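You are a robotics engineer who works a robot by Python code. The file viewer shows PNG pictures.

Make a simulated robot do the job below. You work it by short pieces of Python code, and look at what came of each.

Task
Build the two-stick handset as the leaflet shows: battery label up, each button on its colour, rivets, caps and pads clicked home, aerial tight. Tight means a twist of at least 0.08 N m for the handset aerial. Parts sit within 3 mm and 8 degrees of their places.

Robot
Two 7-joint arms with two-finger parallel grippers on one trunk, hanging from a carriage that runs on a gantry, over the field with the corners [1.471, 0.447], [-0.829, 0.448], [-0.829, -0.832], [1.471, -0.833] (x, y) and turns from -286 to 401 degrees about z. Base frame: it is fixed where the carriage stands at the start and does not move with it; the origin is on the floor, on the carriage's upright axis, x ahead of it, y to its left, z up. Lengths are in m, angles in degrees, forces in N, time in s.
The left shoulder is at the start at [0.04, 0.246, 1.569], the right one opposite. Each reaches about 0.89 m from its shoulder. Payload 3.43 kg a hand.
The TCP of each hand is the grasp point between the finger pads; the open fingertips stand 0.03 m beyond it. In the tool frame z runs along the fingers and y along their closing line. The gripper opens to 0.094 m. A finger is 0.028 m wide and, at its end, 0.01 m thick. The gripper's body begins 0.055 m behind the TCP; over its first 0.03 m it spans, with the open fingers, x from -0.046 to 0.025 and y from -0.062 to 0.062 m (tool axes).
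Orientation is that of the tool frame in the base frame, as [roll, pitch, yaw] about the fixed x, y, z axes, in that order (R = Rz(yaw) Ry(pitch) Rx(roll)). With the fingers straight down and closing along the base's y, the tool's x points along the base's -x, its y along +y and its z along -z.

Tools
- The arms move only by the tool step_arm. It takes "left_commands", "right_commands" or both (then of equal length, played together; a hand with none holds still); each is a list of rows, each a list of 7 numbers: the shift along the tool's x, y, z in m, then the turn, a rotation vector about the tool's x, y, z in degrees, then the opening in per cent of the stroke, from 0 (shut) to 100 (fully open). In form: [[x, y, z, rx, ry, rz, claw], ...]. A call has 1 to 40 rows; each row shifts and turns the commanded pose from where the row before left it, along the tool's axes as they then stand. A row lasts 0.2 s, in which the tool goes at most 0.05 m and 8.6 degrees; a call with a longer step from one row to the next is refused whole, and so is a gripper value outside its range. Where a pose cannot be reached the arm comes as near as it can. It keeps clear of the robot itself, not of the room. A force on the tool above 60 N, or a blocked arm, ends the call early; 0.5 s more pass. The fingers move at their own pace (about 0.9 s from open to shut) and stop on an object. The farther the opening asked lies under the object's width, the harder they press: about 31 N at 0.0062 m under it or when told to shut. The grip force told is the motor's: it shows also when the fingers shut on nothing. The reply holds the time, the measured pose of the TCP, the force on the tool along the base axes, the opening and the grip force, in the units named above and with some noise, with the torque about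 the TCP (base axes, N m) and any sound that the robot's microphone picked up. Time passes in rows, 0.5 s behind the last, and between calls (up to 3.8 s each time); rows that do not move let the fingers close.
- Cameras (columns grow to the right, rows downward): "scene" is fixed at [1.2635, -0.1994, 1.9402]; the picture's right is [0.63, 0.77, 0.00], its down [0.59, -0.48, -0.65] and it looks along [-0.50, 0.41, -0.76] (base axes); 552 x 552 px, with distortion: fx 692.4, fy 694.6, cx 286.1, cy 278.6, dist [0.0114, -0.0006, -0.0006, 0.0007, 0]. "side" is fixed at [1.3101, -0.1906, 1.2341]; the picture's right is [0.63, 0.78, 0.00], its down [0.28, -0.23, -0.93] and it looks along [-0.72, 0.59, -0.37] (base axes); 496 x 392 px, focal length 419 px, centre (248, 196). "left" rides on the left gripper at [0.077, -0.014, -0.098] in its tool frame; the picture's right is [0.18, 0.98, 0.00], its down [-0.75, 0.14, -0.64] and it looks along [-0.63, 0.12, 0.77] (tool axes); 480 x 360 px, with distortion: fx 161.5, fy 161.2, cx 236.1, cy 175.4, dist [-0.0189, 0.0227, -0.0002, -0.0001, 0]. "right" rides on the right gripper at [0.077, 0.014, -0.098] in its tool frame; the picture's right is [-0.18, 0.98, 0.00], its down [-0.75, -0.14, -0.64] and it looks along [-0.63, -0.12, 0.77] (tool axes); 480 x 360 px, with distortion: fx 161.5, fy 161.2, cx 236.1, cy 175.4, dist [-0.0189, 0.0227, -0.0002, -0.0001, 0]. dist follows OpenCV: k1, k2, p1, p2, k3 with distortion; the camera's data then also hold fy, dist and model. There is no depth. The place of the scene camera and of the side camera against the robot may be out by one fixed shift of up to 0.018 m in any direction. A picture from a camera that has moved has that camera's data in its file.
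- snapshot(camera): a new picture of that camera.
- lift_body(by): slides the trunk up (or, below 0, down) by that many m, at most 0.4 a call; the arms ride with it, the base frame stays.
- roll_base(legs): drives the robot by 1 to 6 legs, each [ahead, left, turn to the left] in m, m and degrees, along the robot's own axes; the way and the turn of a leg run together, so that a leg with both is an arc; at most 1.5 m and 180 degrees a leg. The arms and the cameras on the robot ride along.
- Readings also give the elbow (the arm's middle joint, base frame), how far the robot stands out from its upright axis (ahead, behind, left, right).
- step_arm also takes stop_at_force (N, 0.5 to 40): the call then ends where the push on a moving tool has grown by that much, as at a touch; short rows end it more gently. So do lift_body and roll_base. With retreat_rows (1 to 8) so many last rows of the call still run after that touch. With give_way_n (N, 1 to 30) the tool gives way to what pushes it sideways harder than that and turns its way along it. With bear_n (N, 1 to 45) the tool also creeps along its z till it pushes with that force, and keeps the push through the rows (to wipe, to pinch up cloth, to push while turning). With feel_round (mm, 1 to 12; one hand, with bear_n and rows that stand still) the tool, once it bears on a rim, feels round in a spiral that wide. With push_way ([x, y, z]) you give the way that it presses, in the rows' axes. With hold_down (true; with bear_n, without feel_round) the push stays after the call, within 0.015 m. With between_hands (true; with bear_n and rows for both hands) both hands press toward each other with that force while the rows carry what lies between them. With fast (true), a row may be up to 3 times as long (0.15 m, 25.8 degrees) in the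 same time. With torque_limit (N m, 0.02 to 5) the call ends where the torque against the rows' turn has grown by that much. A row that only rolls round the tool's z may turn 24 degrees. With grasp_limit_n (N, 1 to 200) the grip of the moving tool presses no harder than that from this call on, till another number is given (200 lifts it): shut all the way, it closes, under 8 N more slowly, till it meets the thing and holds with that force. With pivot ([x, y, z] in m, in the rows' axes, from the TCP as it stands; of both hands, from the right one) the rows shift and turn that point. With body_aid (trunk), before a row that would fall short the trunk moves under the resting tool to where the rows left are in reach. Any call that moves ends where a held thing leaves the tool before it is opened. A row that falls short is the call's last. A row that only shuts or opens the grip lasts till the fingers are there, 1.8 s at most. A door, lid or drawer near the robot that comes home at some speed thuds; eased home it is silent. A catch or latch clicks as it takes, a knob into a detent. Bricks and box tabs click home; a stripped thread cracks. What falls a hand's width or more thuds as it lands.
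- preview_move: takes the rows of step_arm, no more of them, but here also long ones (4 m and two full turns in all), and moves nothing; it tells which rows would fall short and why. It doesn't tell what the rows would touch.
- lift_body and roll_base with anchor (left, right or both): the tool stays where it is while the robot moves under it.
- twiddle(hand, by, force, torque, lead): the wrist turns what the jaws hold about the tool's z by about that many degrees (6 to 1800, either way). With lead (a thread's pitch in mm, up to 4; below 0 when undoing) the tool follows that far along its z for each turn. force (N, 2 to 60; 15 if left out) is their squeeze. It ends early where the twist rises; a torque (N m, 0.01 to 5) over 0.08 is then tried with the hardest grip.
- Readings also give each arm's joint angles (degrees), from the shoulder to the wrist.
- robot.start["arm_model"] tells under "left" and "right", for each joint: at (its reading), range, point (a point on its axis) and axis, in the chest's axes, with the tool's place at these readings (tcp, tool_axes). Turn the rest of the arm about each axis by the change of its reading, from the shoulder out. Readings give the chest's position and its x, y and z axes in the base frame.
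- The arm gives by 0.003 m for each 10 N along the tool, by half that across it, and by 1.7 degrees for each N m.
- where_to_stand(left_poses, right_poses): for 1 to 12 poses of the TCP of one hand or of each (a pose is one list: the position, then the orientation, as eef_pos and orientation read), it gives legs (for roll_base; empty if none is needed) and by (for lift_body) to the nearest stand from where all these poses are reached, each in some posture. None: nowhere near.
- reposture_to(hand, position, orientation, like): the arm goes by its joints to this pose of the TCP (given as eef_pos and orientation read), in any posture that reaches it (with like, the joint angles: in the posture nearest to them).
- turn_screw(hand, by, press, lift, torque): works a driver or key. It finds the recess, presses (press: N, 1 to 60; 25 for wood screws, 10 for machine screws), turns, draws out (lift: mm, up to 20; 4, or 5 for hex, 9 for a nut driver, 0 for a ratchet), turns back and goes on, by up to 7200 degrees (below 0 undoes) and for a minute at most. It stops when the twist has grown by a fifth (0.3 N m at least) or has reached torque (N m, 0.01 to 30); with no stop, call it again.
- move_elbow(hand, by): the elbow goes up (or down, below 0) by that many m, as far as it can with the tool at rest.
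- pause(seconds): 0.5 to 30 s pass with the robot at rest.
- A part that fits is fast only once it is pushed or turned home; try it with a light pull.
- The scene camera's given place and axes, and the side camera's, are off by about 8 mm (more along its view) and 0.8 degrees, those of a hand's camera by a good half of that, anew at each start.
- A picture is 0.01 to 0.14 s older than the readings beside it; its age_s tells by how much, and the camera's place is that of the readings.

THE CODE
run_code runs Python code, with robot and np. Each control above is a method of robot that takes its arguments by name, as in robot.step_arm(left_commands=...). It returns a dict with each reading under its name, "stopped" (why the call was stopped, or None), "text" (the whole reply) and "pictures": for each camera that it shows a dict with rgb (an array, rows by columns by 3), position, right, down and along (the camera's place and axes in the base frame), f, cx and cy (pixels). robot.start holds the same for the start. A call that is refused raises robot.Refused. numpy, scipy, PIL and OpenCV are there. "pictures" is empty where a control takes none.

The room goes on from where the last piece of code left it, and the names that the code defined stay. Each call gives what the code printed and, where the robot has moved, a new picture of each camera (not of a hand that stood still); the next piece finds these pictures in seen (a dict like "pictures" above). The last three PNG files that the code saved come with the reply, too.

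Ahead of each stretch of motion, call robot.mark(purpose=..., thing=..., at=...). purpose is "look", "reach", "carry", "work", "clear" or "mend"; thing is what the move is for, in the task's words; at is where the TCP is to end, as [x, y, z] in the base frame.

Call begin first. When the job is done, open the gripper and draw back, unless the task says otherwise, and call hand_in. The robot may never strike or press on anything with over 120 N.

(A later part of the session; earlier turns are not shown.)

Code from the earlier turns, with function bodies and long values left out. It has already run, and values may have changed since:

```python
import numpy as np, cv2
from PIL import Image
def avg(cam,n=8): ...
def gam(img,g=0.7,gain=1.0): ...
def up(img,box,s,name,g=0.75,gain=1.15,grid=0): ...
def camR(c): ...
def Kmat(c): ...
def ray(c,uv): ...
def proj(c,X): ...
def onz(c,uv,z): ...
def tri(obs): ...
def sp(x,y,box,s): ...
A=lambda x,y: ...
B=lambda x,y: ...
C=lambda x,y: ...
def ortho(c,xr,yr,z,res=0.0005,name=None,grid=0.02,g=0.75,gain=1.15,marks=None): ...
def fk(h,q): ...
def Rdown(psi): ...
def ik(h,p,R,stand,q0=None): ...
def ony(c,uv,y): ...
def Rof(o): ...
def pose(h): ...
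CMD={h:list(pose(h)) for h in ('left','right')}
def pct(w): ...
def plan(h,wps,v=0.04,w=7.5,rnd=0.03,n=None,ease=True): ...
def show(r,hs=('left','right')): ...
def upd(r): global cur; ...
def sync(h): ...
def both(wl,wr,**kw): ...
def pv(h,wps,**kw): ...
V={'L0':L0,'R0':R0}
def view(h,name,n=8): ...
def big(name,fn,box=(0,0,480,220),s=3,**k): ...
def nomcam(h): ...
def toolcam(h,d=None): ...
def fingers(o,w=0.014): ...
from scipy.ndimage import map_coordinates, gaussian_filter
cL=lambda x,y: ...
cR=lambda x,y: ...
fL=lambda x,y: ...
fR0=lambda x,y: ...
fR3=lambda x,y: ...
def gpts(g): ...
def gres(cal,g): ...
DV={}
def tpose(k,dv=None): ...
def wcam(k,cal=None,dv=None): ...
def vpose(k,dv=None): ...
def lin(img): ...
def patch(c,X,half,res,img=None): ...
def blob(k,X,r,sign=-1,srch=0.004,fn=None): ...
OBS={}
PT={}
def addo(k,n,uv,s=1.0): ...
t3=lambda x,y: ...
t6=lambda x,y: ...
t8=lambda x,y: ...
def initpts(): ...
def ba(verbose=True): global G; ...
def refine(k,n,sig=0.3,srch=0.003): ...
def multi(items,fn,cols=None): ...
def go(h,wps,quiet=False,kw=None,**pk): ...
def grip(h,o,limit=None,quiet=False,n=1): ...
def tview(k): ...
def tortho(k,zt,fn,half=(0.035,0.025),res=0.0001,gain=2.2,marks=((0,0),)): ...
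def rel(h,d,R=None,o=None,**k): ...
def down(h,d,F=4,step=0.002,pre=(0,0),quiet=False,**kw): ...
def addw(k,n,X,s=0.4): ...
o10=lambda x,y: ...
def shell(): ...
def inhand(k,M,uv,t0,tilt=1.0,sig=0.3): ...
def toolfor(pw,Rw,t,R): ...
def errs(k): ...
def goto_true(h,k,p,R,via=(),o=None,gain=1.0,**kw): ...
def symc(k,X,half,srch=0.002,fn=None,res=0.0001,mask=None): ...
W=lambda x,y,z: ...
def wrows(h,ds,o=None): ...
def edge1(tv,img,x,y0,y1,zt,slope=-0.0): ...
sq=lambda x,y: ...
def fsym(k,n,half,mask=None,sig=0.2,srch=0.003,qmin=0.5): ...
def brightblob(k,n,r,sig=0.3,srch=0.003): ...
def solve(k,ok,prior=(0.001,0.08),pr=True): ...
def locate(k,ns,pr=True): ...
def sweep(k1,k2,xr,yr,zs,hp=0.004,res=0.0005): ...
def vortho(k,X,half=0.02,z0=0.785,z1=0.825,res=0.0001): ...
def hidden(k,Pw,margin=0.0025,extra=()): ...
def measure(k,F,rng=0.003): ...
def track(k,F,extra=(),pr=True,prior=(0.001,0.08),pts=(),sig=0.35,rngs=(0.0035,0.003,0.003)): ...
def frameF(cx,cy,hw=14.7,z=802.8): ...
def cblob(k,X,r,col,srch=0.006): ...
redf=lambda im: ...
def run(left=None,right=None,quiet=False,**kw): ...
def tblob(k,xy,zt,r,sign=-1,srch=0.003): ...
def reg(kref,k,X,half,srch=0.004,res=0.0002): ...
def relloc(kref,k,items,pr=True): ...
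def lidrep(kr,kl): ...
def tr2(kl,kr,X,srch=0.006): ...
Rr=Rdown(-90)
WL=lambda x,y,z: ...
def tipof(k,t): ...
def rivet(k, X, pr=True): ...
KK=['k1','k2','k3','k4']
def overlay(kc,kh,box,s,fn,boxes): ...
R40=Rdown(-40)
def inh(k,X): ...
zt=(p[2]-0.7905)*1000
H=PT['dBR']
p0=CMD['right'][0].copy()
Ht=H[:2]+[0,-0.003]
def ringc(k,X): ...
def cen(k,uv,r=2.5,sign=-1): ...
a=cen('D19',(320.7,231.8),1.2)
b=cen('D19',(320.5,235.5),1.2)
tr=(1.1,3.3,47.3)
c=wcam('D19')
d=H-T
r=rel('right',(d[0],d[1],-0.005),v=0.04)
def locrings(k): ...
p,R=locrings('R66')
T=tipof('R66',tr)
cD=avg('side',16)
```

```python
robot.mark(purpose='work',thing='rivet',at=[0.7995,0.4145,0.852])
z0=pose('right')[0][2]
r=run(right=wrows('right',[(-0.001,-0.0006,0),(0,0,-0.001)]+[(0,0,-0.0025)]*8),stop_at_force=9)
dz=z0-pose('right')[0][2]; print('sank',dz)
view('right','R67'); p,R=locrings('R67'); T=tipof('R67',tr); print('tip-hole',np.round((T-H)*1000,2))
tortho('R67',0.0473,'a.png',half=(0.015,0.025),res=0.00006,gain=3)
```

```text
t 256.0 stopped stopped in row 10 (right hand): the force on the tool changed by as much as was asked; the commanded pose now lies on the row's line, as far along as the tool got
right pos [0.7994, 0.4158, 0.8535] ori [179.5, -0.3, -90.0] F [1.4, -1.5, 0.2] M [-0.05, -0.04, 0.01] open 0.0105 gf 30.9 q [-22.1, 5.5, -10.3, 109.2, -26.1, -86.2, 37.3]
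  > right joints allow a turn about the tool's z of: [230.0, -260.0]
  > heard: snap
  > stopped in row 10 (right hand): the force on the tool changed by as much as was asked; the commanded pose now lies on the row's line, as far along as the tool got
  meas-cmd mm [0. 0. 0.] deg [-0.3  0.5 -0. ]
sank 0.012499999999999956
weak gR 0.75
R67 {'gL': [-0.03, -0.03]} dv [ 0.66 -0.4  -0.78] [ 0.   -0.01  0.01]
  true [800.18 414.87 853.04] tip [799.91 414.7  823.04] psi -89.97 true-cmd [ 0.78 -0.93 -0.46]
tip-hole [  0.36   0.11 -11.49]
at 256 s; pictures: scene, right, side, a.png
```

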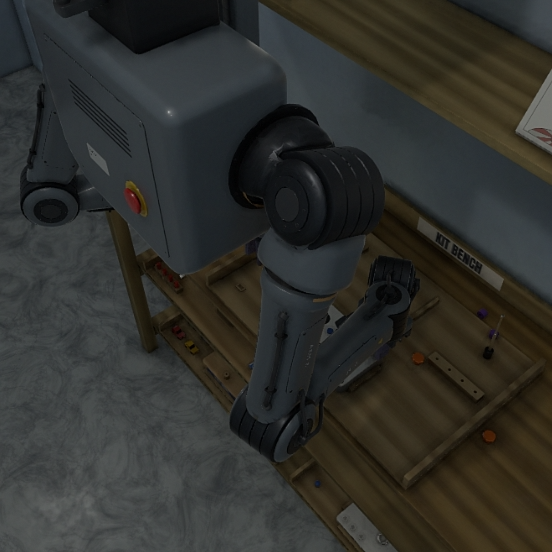

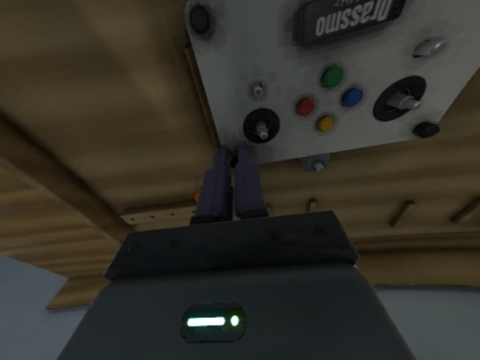

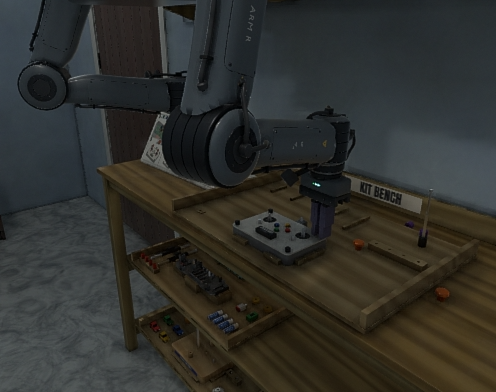

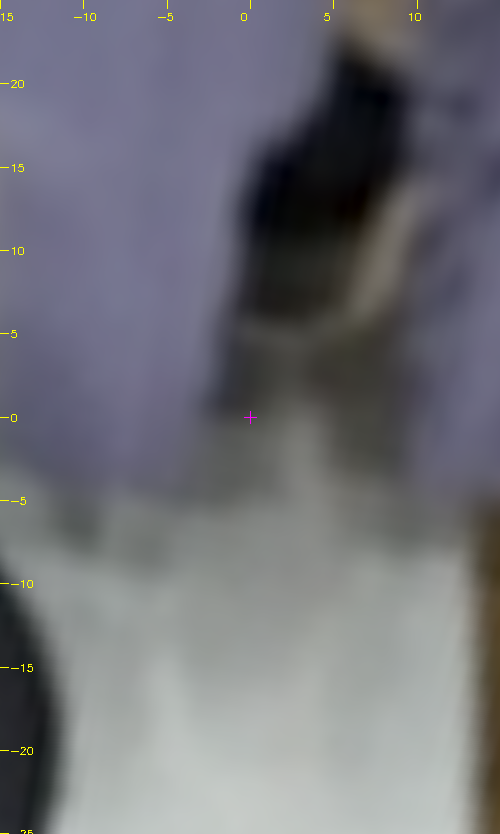

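```python
pd1=np.array([0.8548,0.4747,0.808]); pd2=np.array([1.0485,0.4575,0.797]); pu2=np.array([0.908,0.6405,0.805]); pu1=np.array([0.856,0.670,0.79])
ims=[vortho(k,pd1,z0=0.783,z1=0.823) for k in ('R56','R49','R63','R25','D12')]
ims2=[vortho(k,WL(x,y,0),z0=0.808,z1=0.848) for k,x,y in (('R65',-52.3,22.2),('R56',52.3,22.2),('R36',52.3,22.2),('R65',-52.3,-8),('R56',52.3,-8))]
Image.fromarray(np.vstack([np.hstack(ims),np.hstack(ims2)])).save('a.png')
multi([(k,(pd1[0]-0.022,pd1[0]+0.022),(pd1[1]-0.022,pd1[1]+0.025),0.808,0.0001,dict(marks=[pd1])) for k in ('R57','R58','R48','R62')],'b.png')
```

```text
at 256 s; pictures: a.png, b.png
```

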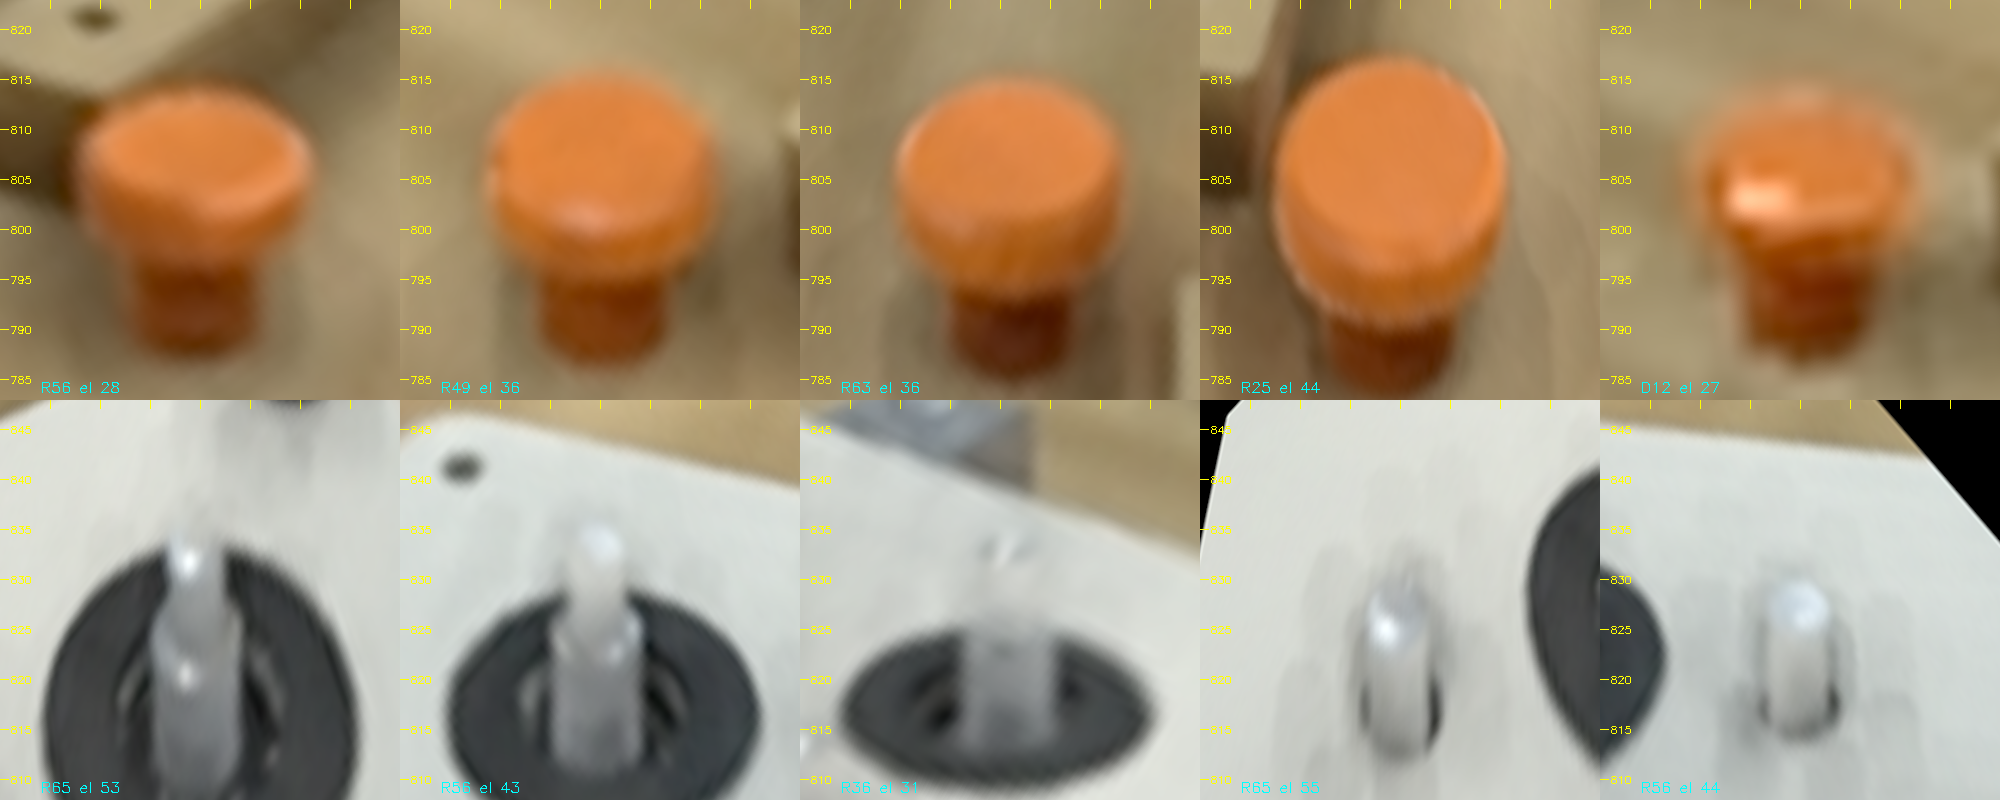

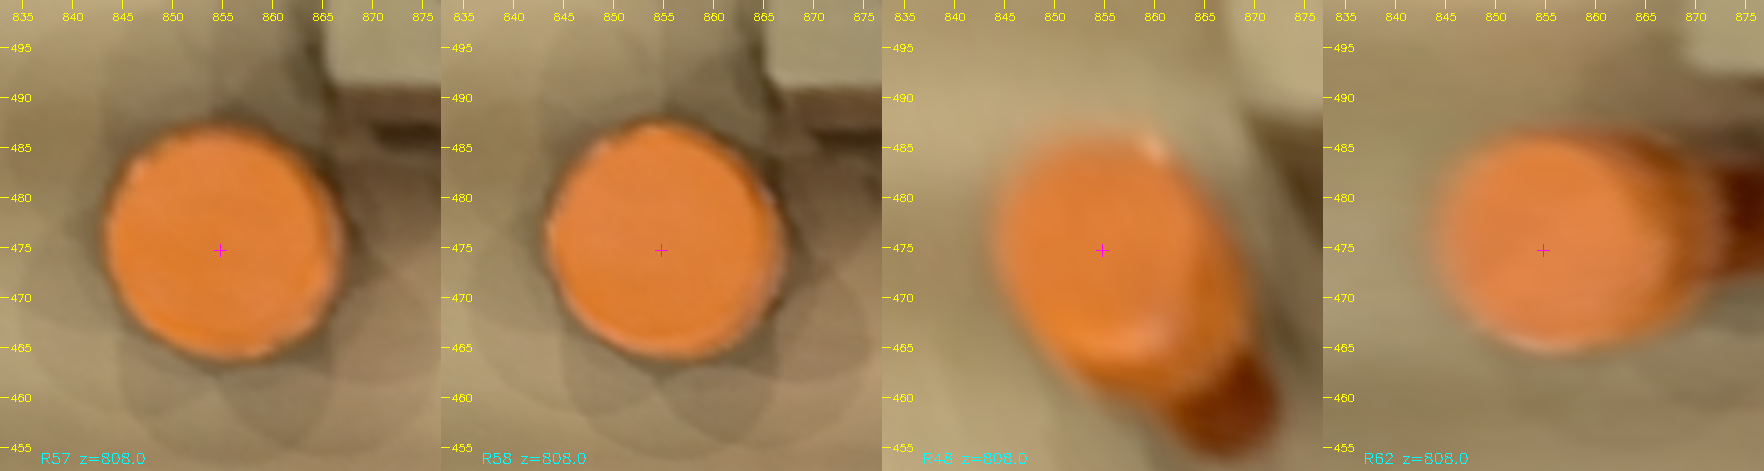

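```python
def latc(k,X,z0,z1,half,srch=0.002,fn=None):
    c=wcam(k); d=X[:2]-c['position'][:2]; d/=np.linalg.norm(d); u=np.array([d[1],-d[0],0]); res=0.00005
    s=np.arange(-half-srch,half+srch+res/2,res); z=np.arange(z0,z1,0.0003); SS,ZZ=np.meshgrid(s,z)
    Pp=np.array([X[0],X[1],0])+SS.reshape(-1,1)*u+ZZ.reshape(-1,1)*[0,0,1]; uv=proj(c,Pp).astype(np.float32)
    im=cv2.remap(np.asarray(c['rgb'],np.float32),uv[:,0].reshape(SS.shape),uv[:,1].reshape(SS.shape),cv2.INTER_CUBIC)
    g=(im.mean(2) if fn is None else fn(im)).mean(0); e=np.abs(np.gradient(gaussian_filter(g,3))); n=int(half/res); m=int(srch/res); C=len(s)//2
    sc_=[(e[C+j-n:C+j+n+1]*e[C+j-n:C+j+n+1][::-1]).sum() for j in range(-m+1,m)]
    return u[:2],(np.argmax(sc_)-m+1)*res
for k in ('R56','R55'): locrings(k)
SP={}
for n,(x,y,z0,z1,h) in dict(stL=(-52.3,22.2,0.817,0.823,0.0065),stR=(52.3,22.2,0.817,0.823,0.0065),suL=(-52.3,22.2,0.8265,0.8295,0.0045),suR=(52.3,22.2,0.8265,0.8295,0.0045)).items():
    X=WL(x,y,0); A=[];b=[]
    for k in ('R56','R65','R66','R67','R60','R61'):
        if k in('R60','R61'): continue
        u,s=latc(k,X,z0,z1,h); A.append(u); b.append(s)
    sol=np.linalg.lstsq(np.array(A),np.array(b),rcond=None)[0]; SP[n]=X[:2]+sol; print(n,np.round(np.array(b)*1000,2),np.round(sol*1000,2))
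multi([(k,(X[0]-0.012,X[0]+0.012),(X[1]-0.012,X[1]+0.012),z,0.00008,dict(marks=[X])) for k in ('R56','R65') for X,z in ((WL(-52.3,22.2,0),0.833),(WL(52.3,22.2,0),0.833),(WL(-52.3,-8,0),0.8264),(WL(52.3,-8,0),0.8264))],'a.png',cols=4)
```

```text
R56 {'gL': [-0.07, -0.24], 'gR': [0.07, 0.27]} dv [ 0.08  0.11 -0.27] [ 0.   -0.01  0.05]
  true [640.01 419.12 849.42] tip [639.94 419.   819.42] psi -90.01 true-cmd [-0.19 -0.38 -0.98]
R55 {'gL': [-0.03, -0.27], 'gR': [0.05, 0.26]} dv [-0.46 -0.05 -0.33] [ 0.   -0.01  0.04]
  true [639.76 418.82 857.68] tip [639.67 418.76 827.68] psi -89.99 true-cmd [-0.84 -0.18  0.38]
stL [-0.15 -0.35 -0.4  -0.4 ] [-0.4  -0.23]
stR [-0.35 -0.2  -0.25 -0.3 ] [-0.3   0.26]
suL [-0.7  -0.45 -0.45 -0.4 ] [-0.94 -0.01]
suR [-0.35 -0.35 -0.4  -1.55] [-0.79  0.09]
at 256 s; pictures: a.png
```

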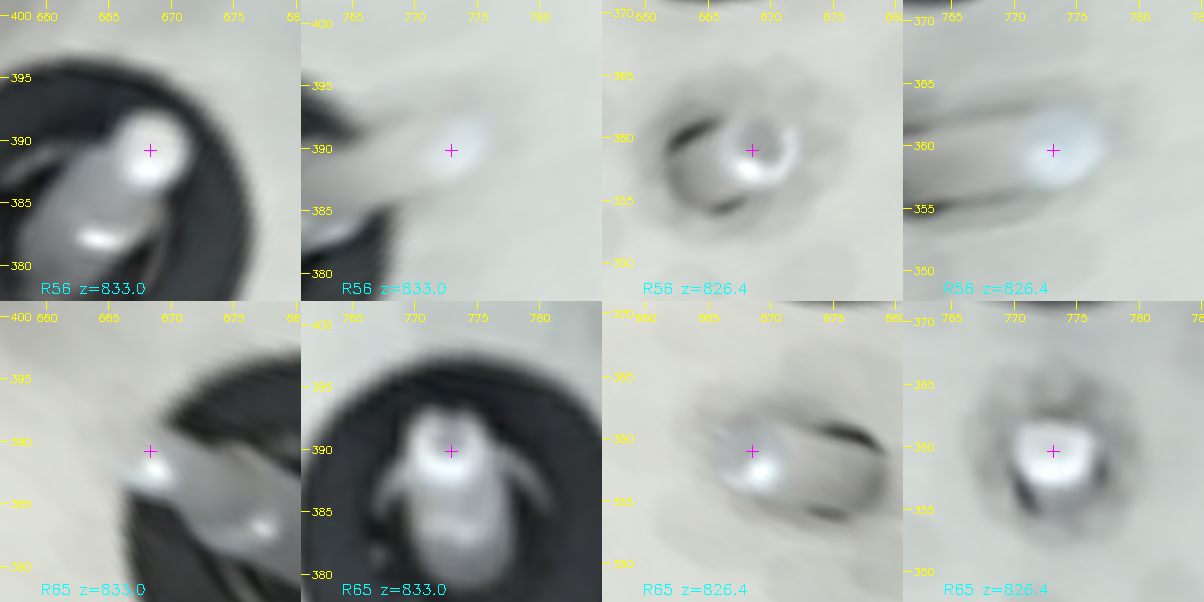

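```python
robot.mark(purpose='clear',thing='rivet',at=[0.80,0.416,0.87])
r=grip('right',pct(0.02))
pd1=np.array([0.8546,0.4754,0.808]); tc=pd1[:2]+[0,-0.0015]; o=pct(0.033)
robot.mark(purpose='reach',thing='pad',at=[tc[0],tc[1],0.85])
p0=CMD['right'][0].copy()
r=go('right',[(p0+[0,0,0.015],Rr,pct(0.02)),(np.r_[tc-[0.01,0.01],0.87],Rr,o),(np.r_[tc,0.864],Rr,o),(np.r_[tc,0.85],Rr,o)],v=0.12)
view('right','R68'); big('R68','a.png')
DV['R68']=np.zeros(6); p,R=locate('R68',['k2','k3','k4'])
print(inh('R68',pd1)); tortho('R68',p[2]-0.808,'b.png',half=(0.035,0.03))
```

```text
t 256.8 stopped None
right pos [0.7994, 0.4159, 0.8532] ori [179.5, -0.2, -89.9] F [-0.5, 0.1, 0.9] M [0.02, -0.02, -0.04] open 0.0204 gf 0.1 q [-22.0, 5.5, -10.4, 109.1, -26.0, -86.3, 37.4]
  > right joints allow a turn about the tool's z of: [230.0, -260.0]
  meas-cmd mm [ 0.   0.1 -0.3] deg [-0.2  0.5  0.1]
Traceback (most recent call last):
  File "code148", line 6, in <module>
    r=go('right',[(p0+[0,0,0.015],Rr,pct(0.02)),(np.r_[tc-[0.01,0.01],0.87],Rr,o),(np.r_[tc,0.864],Rr,o),(np.r_[tc,0.85],Rr,o)],v=0.12)
  File "code17", line 7, in go
    return run(**{h:rows},quiet=quiet,**(kw or {}))
  File "code69", line 6, in run
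    r=upd(robot.step_arm(**a,**kw))
          ~~~~~~~~~~~~~~^^^^^^^^^^
Refused: row 1 steps farther than a row can; nothing moved
at 257 s; pictures: scene, right, side
```

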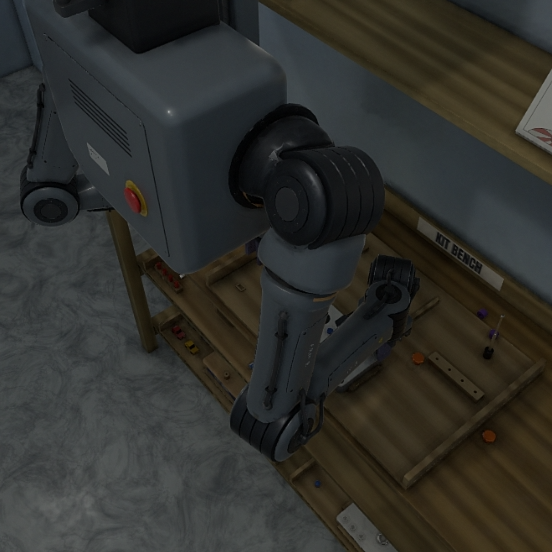

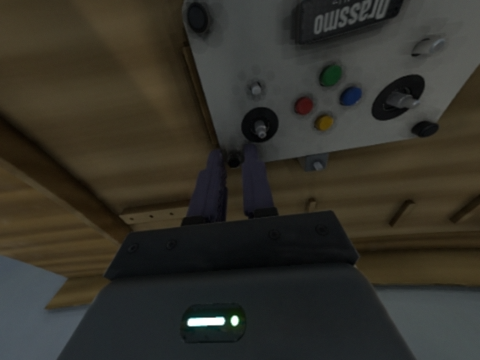

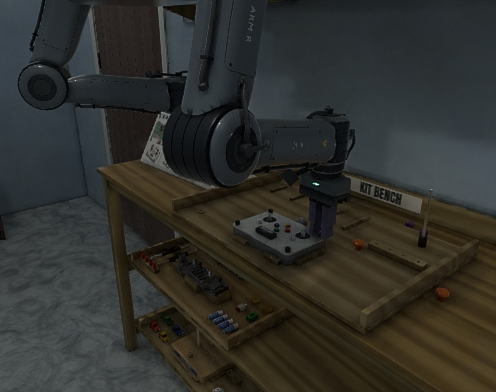

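```python
r=go('right',[(p0+[0,0,0.015],Rr,pct(0.02)),(np.r_[tc-[0.01,0.01],0.87],Rr,o),(np.r_[tc,0.864],Rr,o),(np.r_[tc,0.85],Rr,o)],v=0.025)
view('right','R68'); big('R68','a.png')
DV['R68']=np.zeros(6); p,R=locate('R68',['k2','k3','k4'])
print(inh('R68',pd1)); tortho('R68',p[2]-0.808,'b.png',half=(0.035,0.03))
```

```text
t 258.3 stopped None
right pos [0.8541, 0.4743, 0.8494] ori [-180.0, -0.2, -90.0] F [0.4, -0.2, -0.3] M [0.02, 0.0, 0.03] open 0.0326 gf 0.1 q [-14.4, 0.6, 1.7, 102.1, -28.7, -87.6, 27.0]
  > right joints allow a turn about the tool's z of: [240.0, -250.0]
  meas-cmd mm [-0.5  0.4 -0.6] deg [-0.2 -0.  -0. ]
R68 {'k3': [-0.05, 0.02], 'k4': [0.02, -0.06]} dv [ 0.1  -0.21 -0.12] [-0.  0. -0.]
  true [853.88 473.86 849.88] tip [853.81 473.75 819.88] psi -90.06 true-cmd [-0.72 -0.04 -0.12]
[ 0.82  1.69 41.87]
at 258 s; pictures: scene, right, side, a.png, b.png
```

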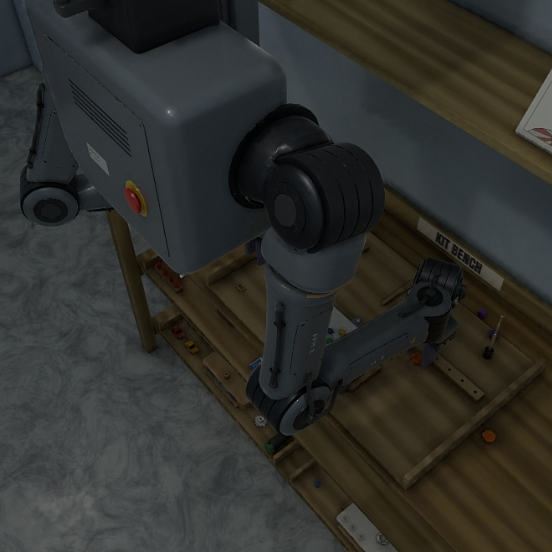

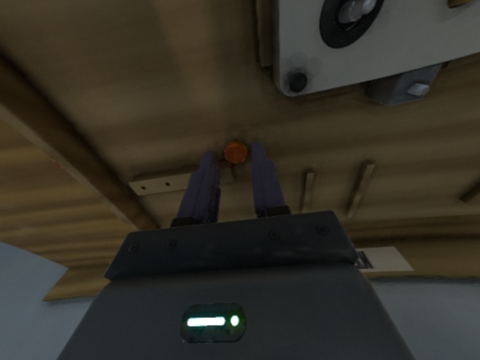

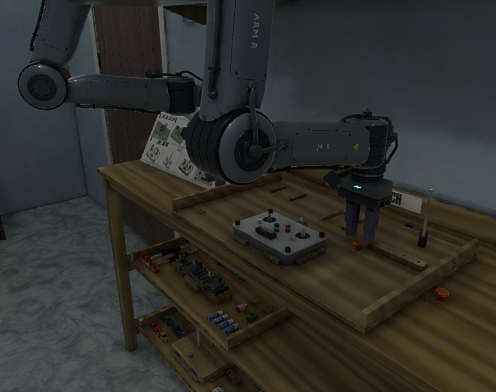

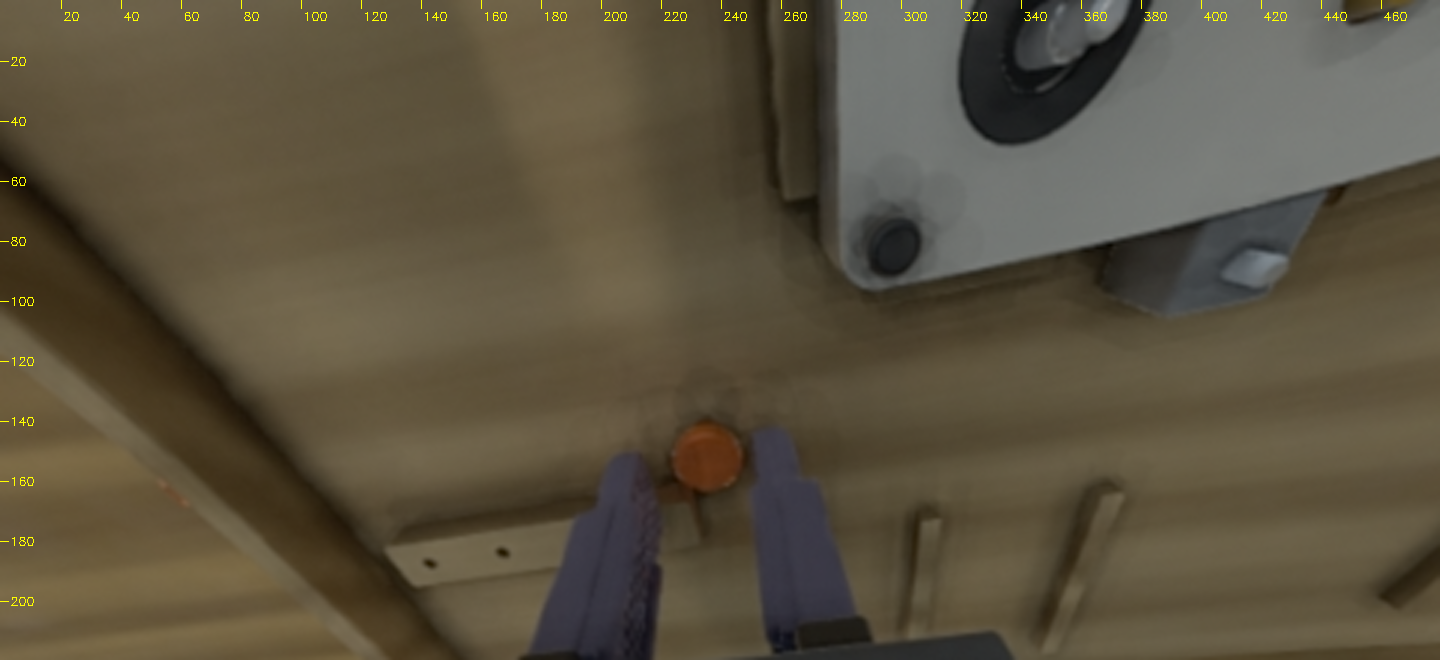

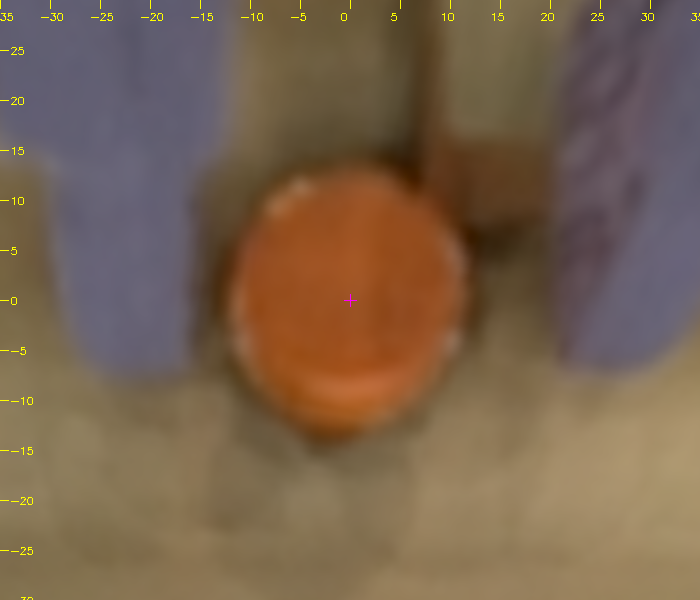

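```python
robot.mark(purpose='reach',thing='pad',at=[0.854,0.474,0.8305])
r=rel('right',(0.0002,0,-0.0195),v=0.008)
view('right','R69'); p,R=locate('R69',['k3','k4']); print(inh('R69',pd1))
r=grip('right',0)
view('right','R70'); p,R=locate('R70',['k3','k4']); print(inh('R70',pd1))
tortho('R69',vpose('R69')[0][2]-0.8075,'a.png',half=(0.025,0.025),res=0.00008)
tortho('R70',p[2]-0.8075,'b.png',half=(0.025,0.025),res=0.00008)
```

```text
t 259.4 stopped None
right pos [0.8555, 0.473, 0.8299] ori [-180.0, -0.2, -90.0] F [-0.4, -1.2, 0.4] M [0.01, -0.04, -0.01] open 0.0326 gf 0.1 q [-13.9, 2.7, -0.3, 98.6, -27.4, -84.1, 28.0]
  > right joints allow a turn about the tool's z of: [200.0, -290.0]
  meas-cmd mm [ 0.7 -0.9 -0.6] deg [-0.2 -0.  -0. ]
R69 {'k3': [0.01, 0.02], 'k4': [0.08, 0.05]} dv [-0.43  0.59  0.05] [0.   0.   0.01]
  true [854.6  473.42 829.73] tip [854.54 473.3  799.73] psi -90.09 true-cmd [-0.2  -0.48 -0.77]
[ 0.04  2.07 21.72]
t 260.1 stopped None
right pos [0.8555, 0.473, 0.8298] ori [-180.0, -0.2, -90.0] F [-0.6, -0.2, 0.0] M [-0.02, 0.01, 0.01] open 0.0211 gf 30.9 q [-13.9, 2.7, -0.3, 98.5, -27.4, -84.1, 28.0]
  > right joints allow a turn about the tool's z of: [200.0, -290.0]
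  meas-cmd mm [ 0.7 -0.9 -0.7] deg [-0.2 -0.  -0. ]
R70 {'k3': [-0.0, 0.01], 'k4': [0.09, 0.07]} dv [-0.41  0.63  0.08] [0.   0.   0.01]
  true [854.61 473.46 829.71] tip [854.56 473.34 799.71] psi -90.09 true-cmd [-0.19 -0.44 -0.79]
[2.00e-02 2.03e+00 2.17e+01]
at 260 s; pictures: scene, right, side, a.png, b.png
```

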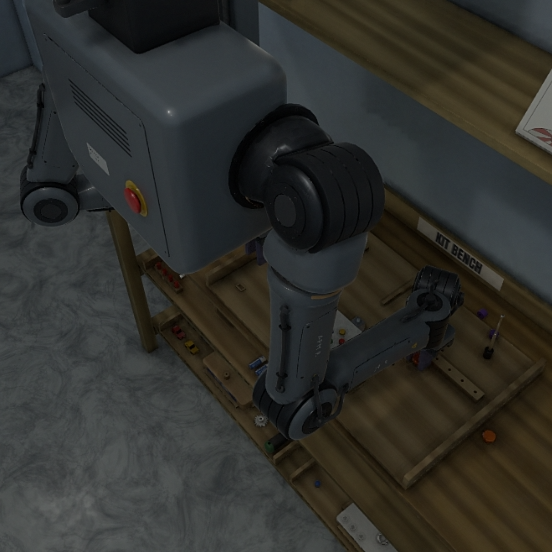

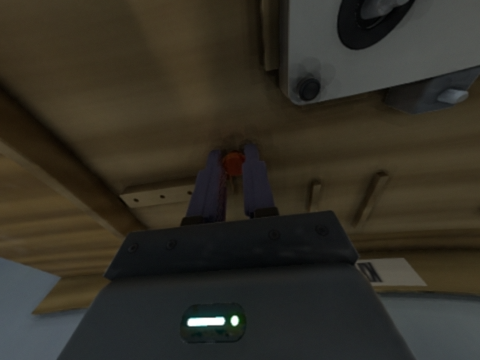

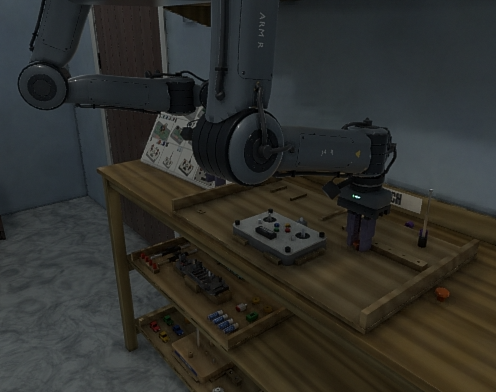

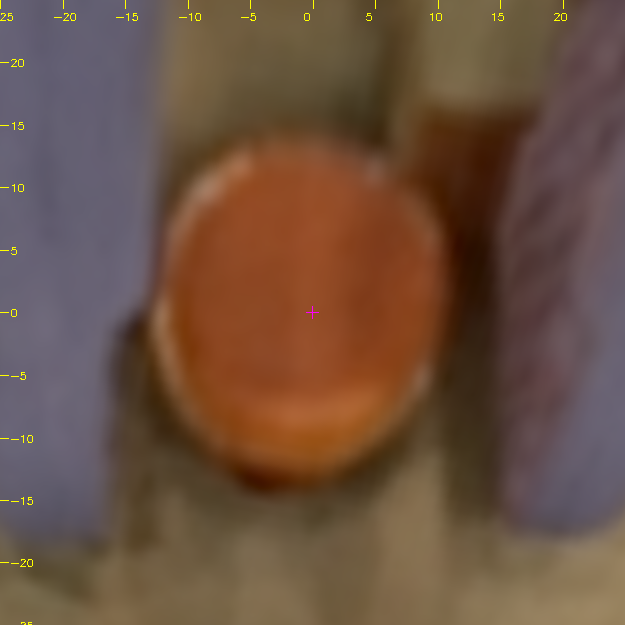

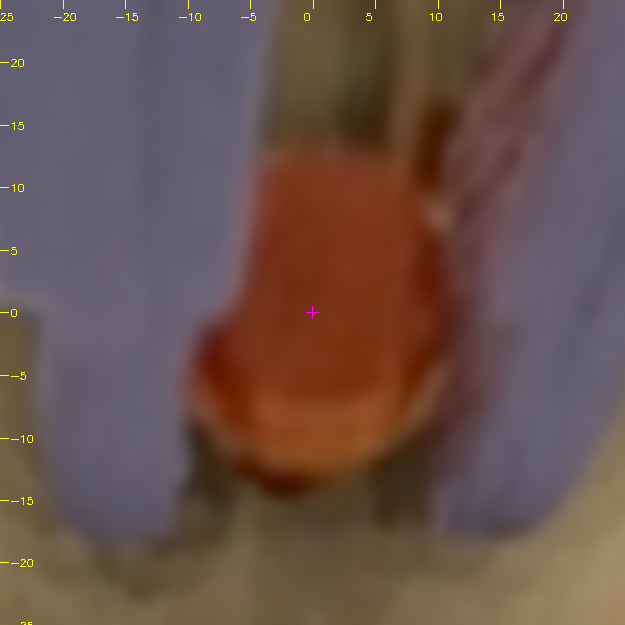

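```python
tp=(0.5,1.8,39.2)
SL=np.r_[WL(-52.7,22.1,0)[:2],0.8335]; SR=np.r_[WL(52.0,22.4,0)[:2],0.8335]
Ht=SL[:2]+[0,-0.0018]; p0=CMD['right'][0].copy()
robot.mark(purpose='carry',thing='pad',at=[Ht[0],Ht[1],0.865])
r=go('right',[(p0+[0,0,0.045],Rr,0),(np.array([0.80,0.45,0.894]),Rr,0),(np.r_[Ht+[0.02,0.01],0.894],Rr,0),(np.r_[Ht,0.889],Rr,0),(np.r_[Ht,0.879],Rr,0)])
view('right','R71'); view('left','L57'); big('R71','a.png'); big('L57','b.png',box=(0,60,120,180),s=7)
```

```text
t 262.1 stopped None
right pos [0.671, 0.387, 0.8795] ori [-179.9, -0.2, -90.0] F [-0.3, 0.4, -1.2] M [0.0, 0.0, 0.03] open 0.0211 gf 30.6 q [-13.2, 9.3, -37.7, 108.0, -19.7, -92.2, 58.1]
  > right joints allow a turn about the tool's z of: [180.0, -270.0]
  meas-cmd mm [ 3.  -0.3  0.5] deg [-0.2 -0.1  0. ]
at 262 s; pictures: scene, right, side, a.png, b.png
```

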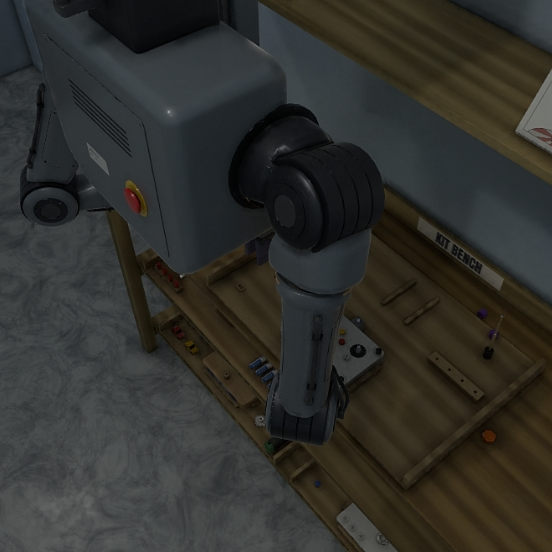

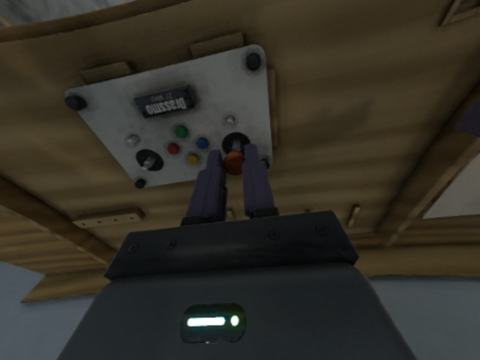

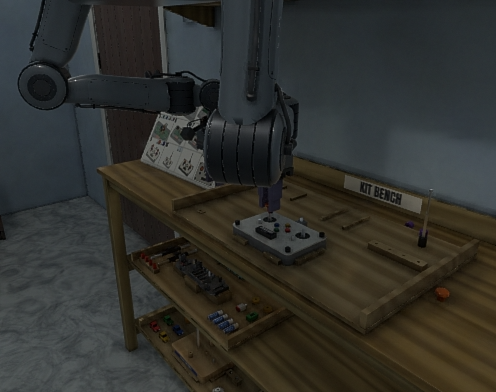

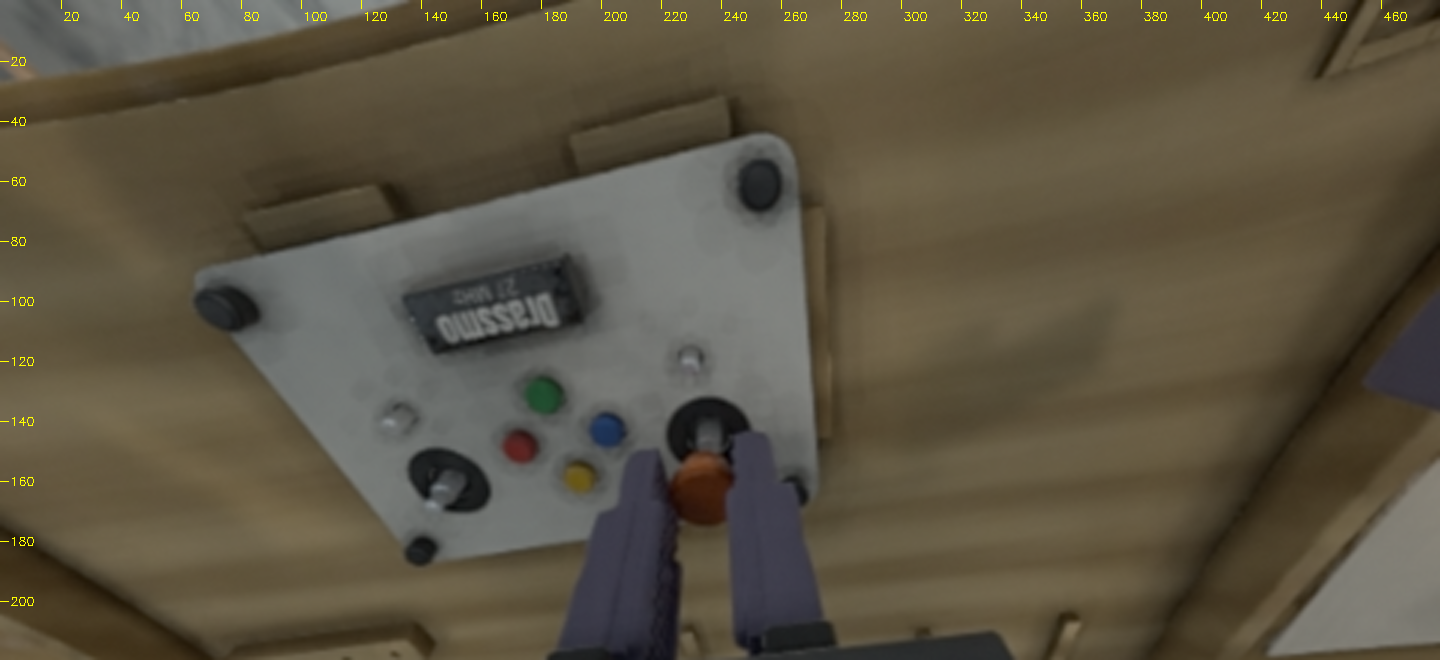

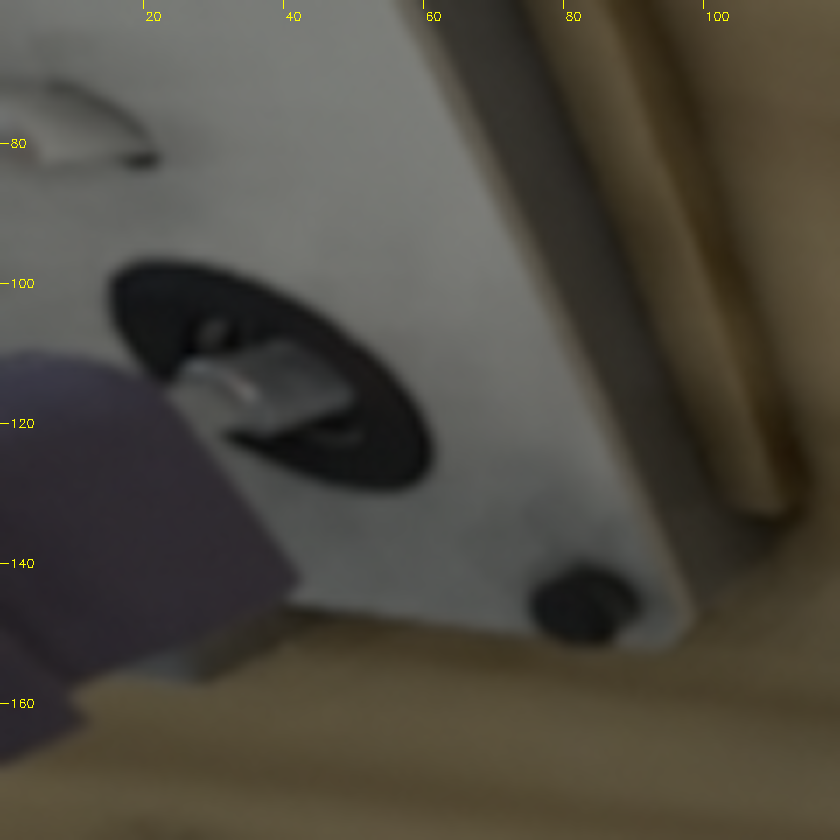

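```python
for n,(x,y) in dict(vFL=(-80,-50),vFR=(80,-50),vBL=(-80,50),vBR=(80,50)).items(): PT[n]=WL(x,y,821.0)
def locl(k,ns,pr=True):
    DV[k]=np.zeros(6)
    for it in range(2):
        ok=[]
        for n in ns:
            OBS.pop((k,n),None)
            if n[0]=='g': Y,q=ringc(k,PT[n])
            else: Y,q=symc(k,PT[n],0.0105,srch=0.004,res=0.0002,fn=lambda im:np.clip(im,None,np.percentile(im,70)))
            if q>0.7: addw(k,n,Y,0.25 if n[0]=='g' else 0.35); ok.append(n)
            elif it: print('weak',n,q)
        out=solve(k,ok,pr=pr and it==1)
    return out
p,R=locl('R71',['gR','vFL','vFR','vBR'])
T=tipof('R71',tp); print('stem-stick',np.round((T-SL)*1000,2))
u,s=latc('R71',SL,0.815,0.822,0.0065); print('stick lateral',u,s*1000)
multi([('R71',(0.645,0.695),(0.365,0.42),z,0.0001,dict(marks=[PT['gL'] if z<0.82 else T],gain=3)) for z in (0.8172,float(T[2]))],'a.png')
```

```text
R71 {'gR': [-0.07, 0.71], 'vFL': [-0.17, -0.2], 'vFR': [0.22, -0.23], 'vBR': [0.23, -0.07]} dv [-0.73 -0.52 -1.57] [0.01 0.02 0.03]
  true [668.99 386.48 877.83] tip [668.95 386.34 847.84] psi -90.05 true-cmd [ 1.03 -0.8  -1.17]
stem-stick [ 1.49 -0.98  5.13]
stick lateral [ 0.98116257 -0.19318389] 0.7
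at 262 s; pictures: a.png
```

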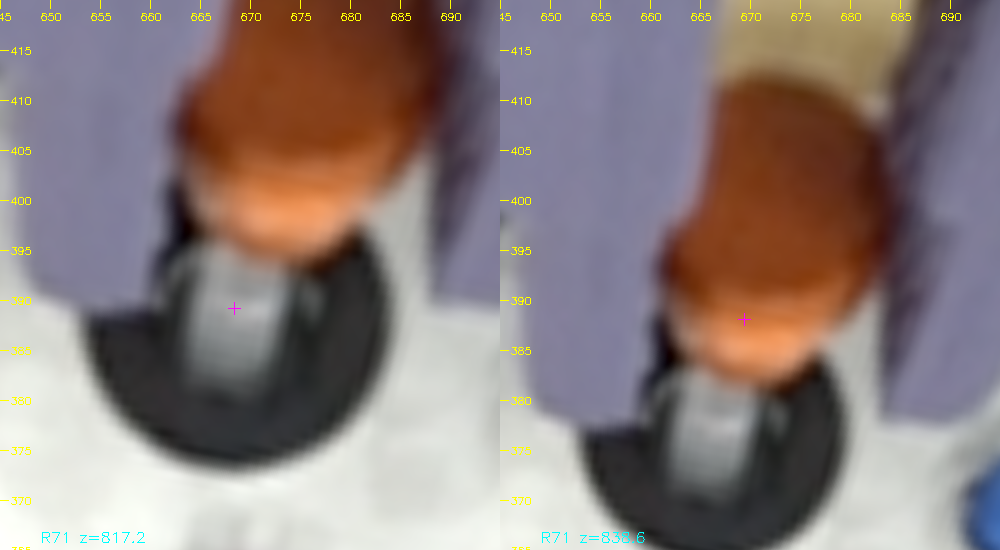

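```python
robot.mark(purpose='work',thing='pad',at=[0.668,0.387,0.864])
z0=pose('right')[0][2]
r=run(right=wrows('right',[(-0.0007,0.0004,-0.001),(0,0,-0.002)]+[(0,0,-0.0025)]*7),stop_at_force=9)
dz=z0-pose('right')[0][2]; print('sank',dz)
view('right','R72'); p,R=locl('R72',['gR','vFL','vFR','vBR'])
T=tipof('R72',tp); print('stem-stick',np.round((T-SL)*1000,2))
multi([('R72',(0.645,0.695),(0.365,0.42),z,0.0001,dict(marks=[PT['gL'] if z<0.82 else T],gain=3)) for z in (0.8172,float(T[2]))],'a.png')
```

```text
t 264.6 stopped stopped in row 9 (right hand): the force on the tool changed by as much as was asked; the commanded pose now lies on the row's line, as far along as the tool got
right pos [0.6683, 0.3881, 0.8647] ori [-180.0, -0.2, -90.0] F [1.3, -0.3, 0.7] M [0.0, -0.02, -0.03] open 0.0211 gf 31.1 q [-12.2, 9.9, -38.8, 105.4, -19.1, -89.9, 58.7]
  > right joints allow a turn about the tool's z of: [190.0, -280.0]
  > heard: snap
  > stopped in row 9 (right hand): the force on the tool changed by as much as was asked; the commanded pose now lies on the row's line, as far along as the tool got
  meas-cmd mm [0. 0. 0.] deg [-0.2 -0.  -0. ]
sank 0.014799999999999924
R72 {'gR': [-0.1, 0.39], 'vFL': [-0.15, -0.12], 'vFR': [0.13, -0.15], 'vBR': [0.19, -0.37]} dv [ 0.46 -0.86 -1.61] [0.01 0.02 0.02]
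  true [667.62 386.9  863.44] tip [667.58 386.79 833.44] psi -89.99 true-cmd [-0.68 -1.2  -1.26]
stem-stick [ 0.11 -0.52 -9.27]
at 265 s; pictures: scene, right, side, a.png
```

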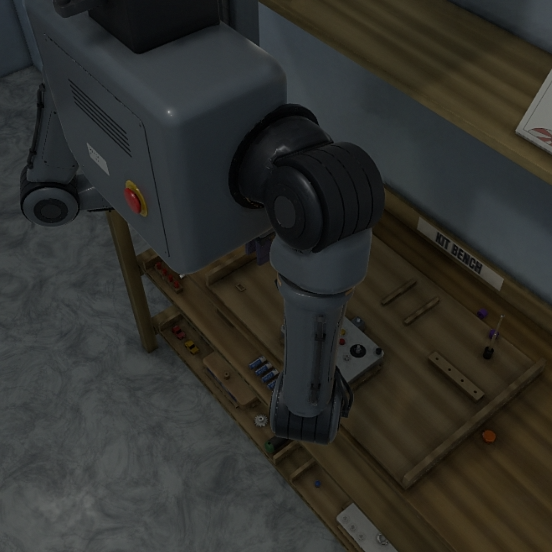

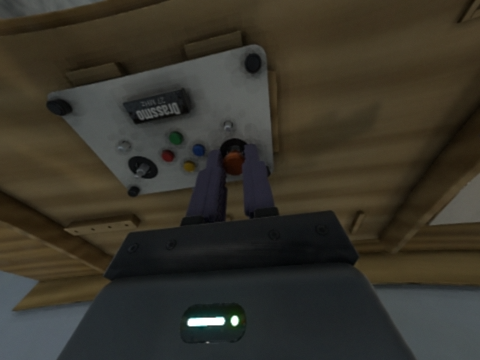

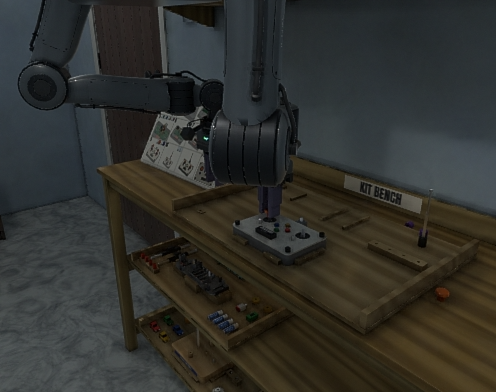

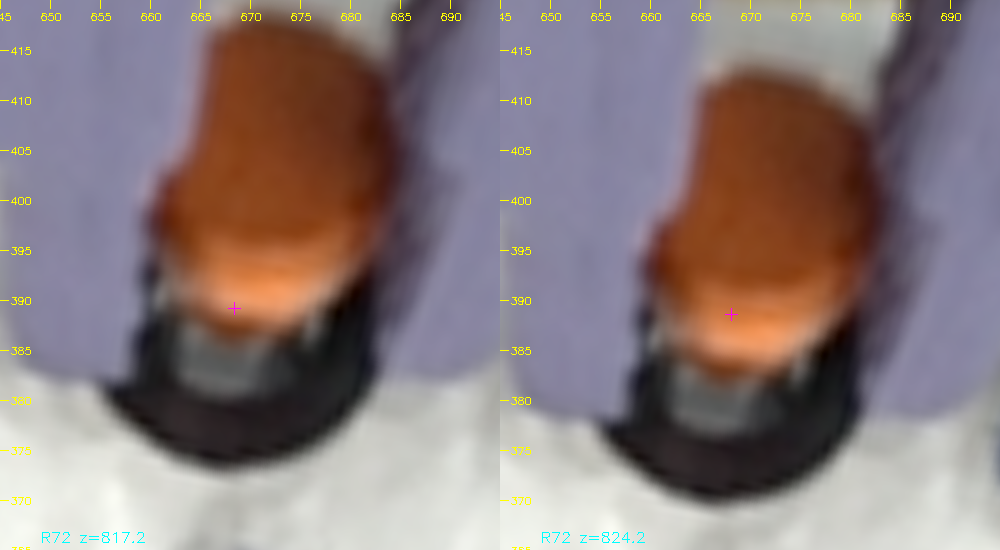

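```python
robot.mark(purpose='clear',thing='pad',at=[0.668,0.388,0.89])
o=pct(0.033); r=grip('right',o)
R0=Rdown(0); tc=pd2[:2]
robot.mark(purpose='reach',thing='pad',at=[tc[0],tc[1],0.845])
p0=CMD['right'][0].copy()
wps=[(p0+[0,0,0.024],Rr,o),(np.array([0.72,0.395,0.893]),Rdown(-80),o),(np.array([1.02,0.45,0.885]),Rdown(-5),o),(np.r_[tc,0.872],R0,o),(np.r_[tc,0.845],R0,o)]
print(pv('right',wps))
r=go('right',wps)
view('right','R73'); big('R73','a.png')
p,R=locate('R73',KK)
print(inh('R73',pd2)); tortho('R73',p[2]-0.7962,'b.png',half=(0.035,0.04))
```

```text
t 265.4 stopped None
right pos [0.6664, 0.3866, 0.8641] ori [-179.9, -0.2, -90.0] F [0.0, -0.6, 0.3] M [0.04, -0.02, -0.02] open 0.0333 gf 0.0 q [-12.2, 9.9, -39.0, 105.4, -19.0, -89.9, 58.9]
  > right joints allow a turn about the tool's z of: [190.0, -280.0]
  meas-cmd mm [-1.9 -1.5 -0.6] deg [-0.2 -0.1  0. ]
(15, 'every row is in reach')
t 268.9 stopped None
right pos [1.0477, 0.4561, 0.8417] ori [179.7, 0.2, 0.1] F [0.2, 0.4, -0.4] M [0.0, 0.01, 0.0] open 0.0333 gf 0.0 q [-5.8, 0.5, 38.7, 91.7, -61.2, -85.5, -67.8]
  > right joints allow a turn about the tool's z of: [320.0, -170.0]
  meas-cmd mm [-0.8 -1.4 -3.3] deg [-0.3  0.2  0.1]
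Traceback (most recent call last):
  File "code46", line 25, in locate
    return solve(k,ok,pr=pr)
  File "code46", line 17, in solve
    s=least_squares(f,np.zeros(6),x_scale=0.001,loss='cauchy',f_scale=2); DV[k]=s.x; p,R=vpose(k)
  File "code46", line 16, in f
    def f(e): return np.r_[((proj(wcam(k,None,e),[PT[n] for n in ok])-np.array([OBS[(k,n)][0] for n in ok]))/sg).ravel(),e/np.array([prior[0]]*3+[np.radians(prior[1])]*3)]
                             ~~~~^^^^^^^^^^^^^^^^^^^^^^^^^^^^^^^^^^^^
  File "code2", line 31, in proj
    X=np.atleast_2d(np.asarray(X,float)); q=(X-c['position'])@camR(c)
                                             ~^~~~~~~~~~~~~~
ValueError: operands could not be broadcast together with shapes (1,0) (3,)
at 269 s; pictures: scene, right, side, a.png
```

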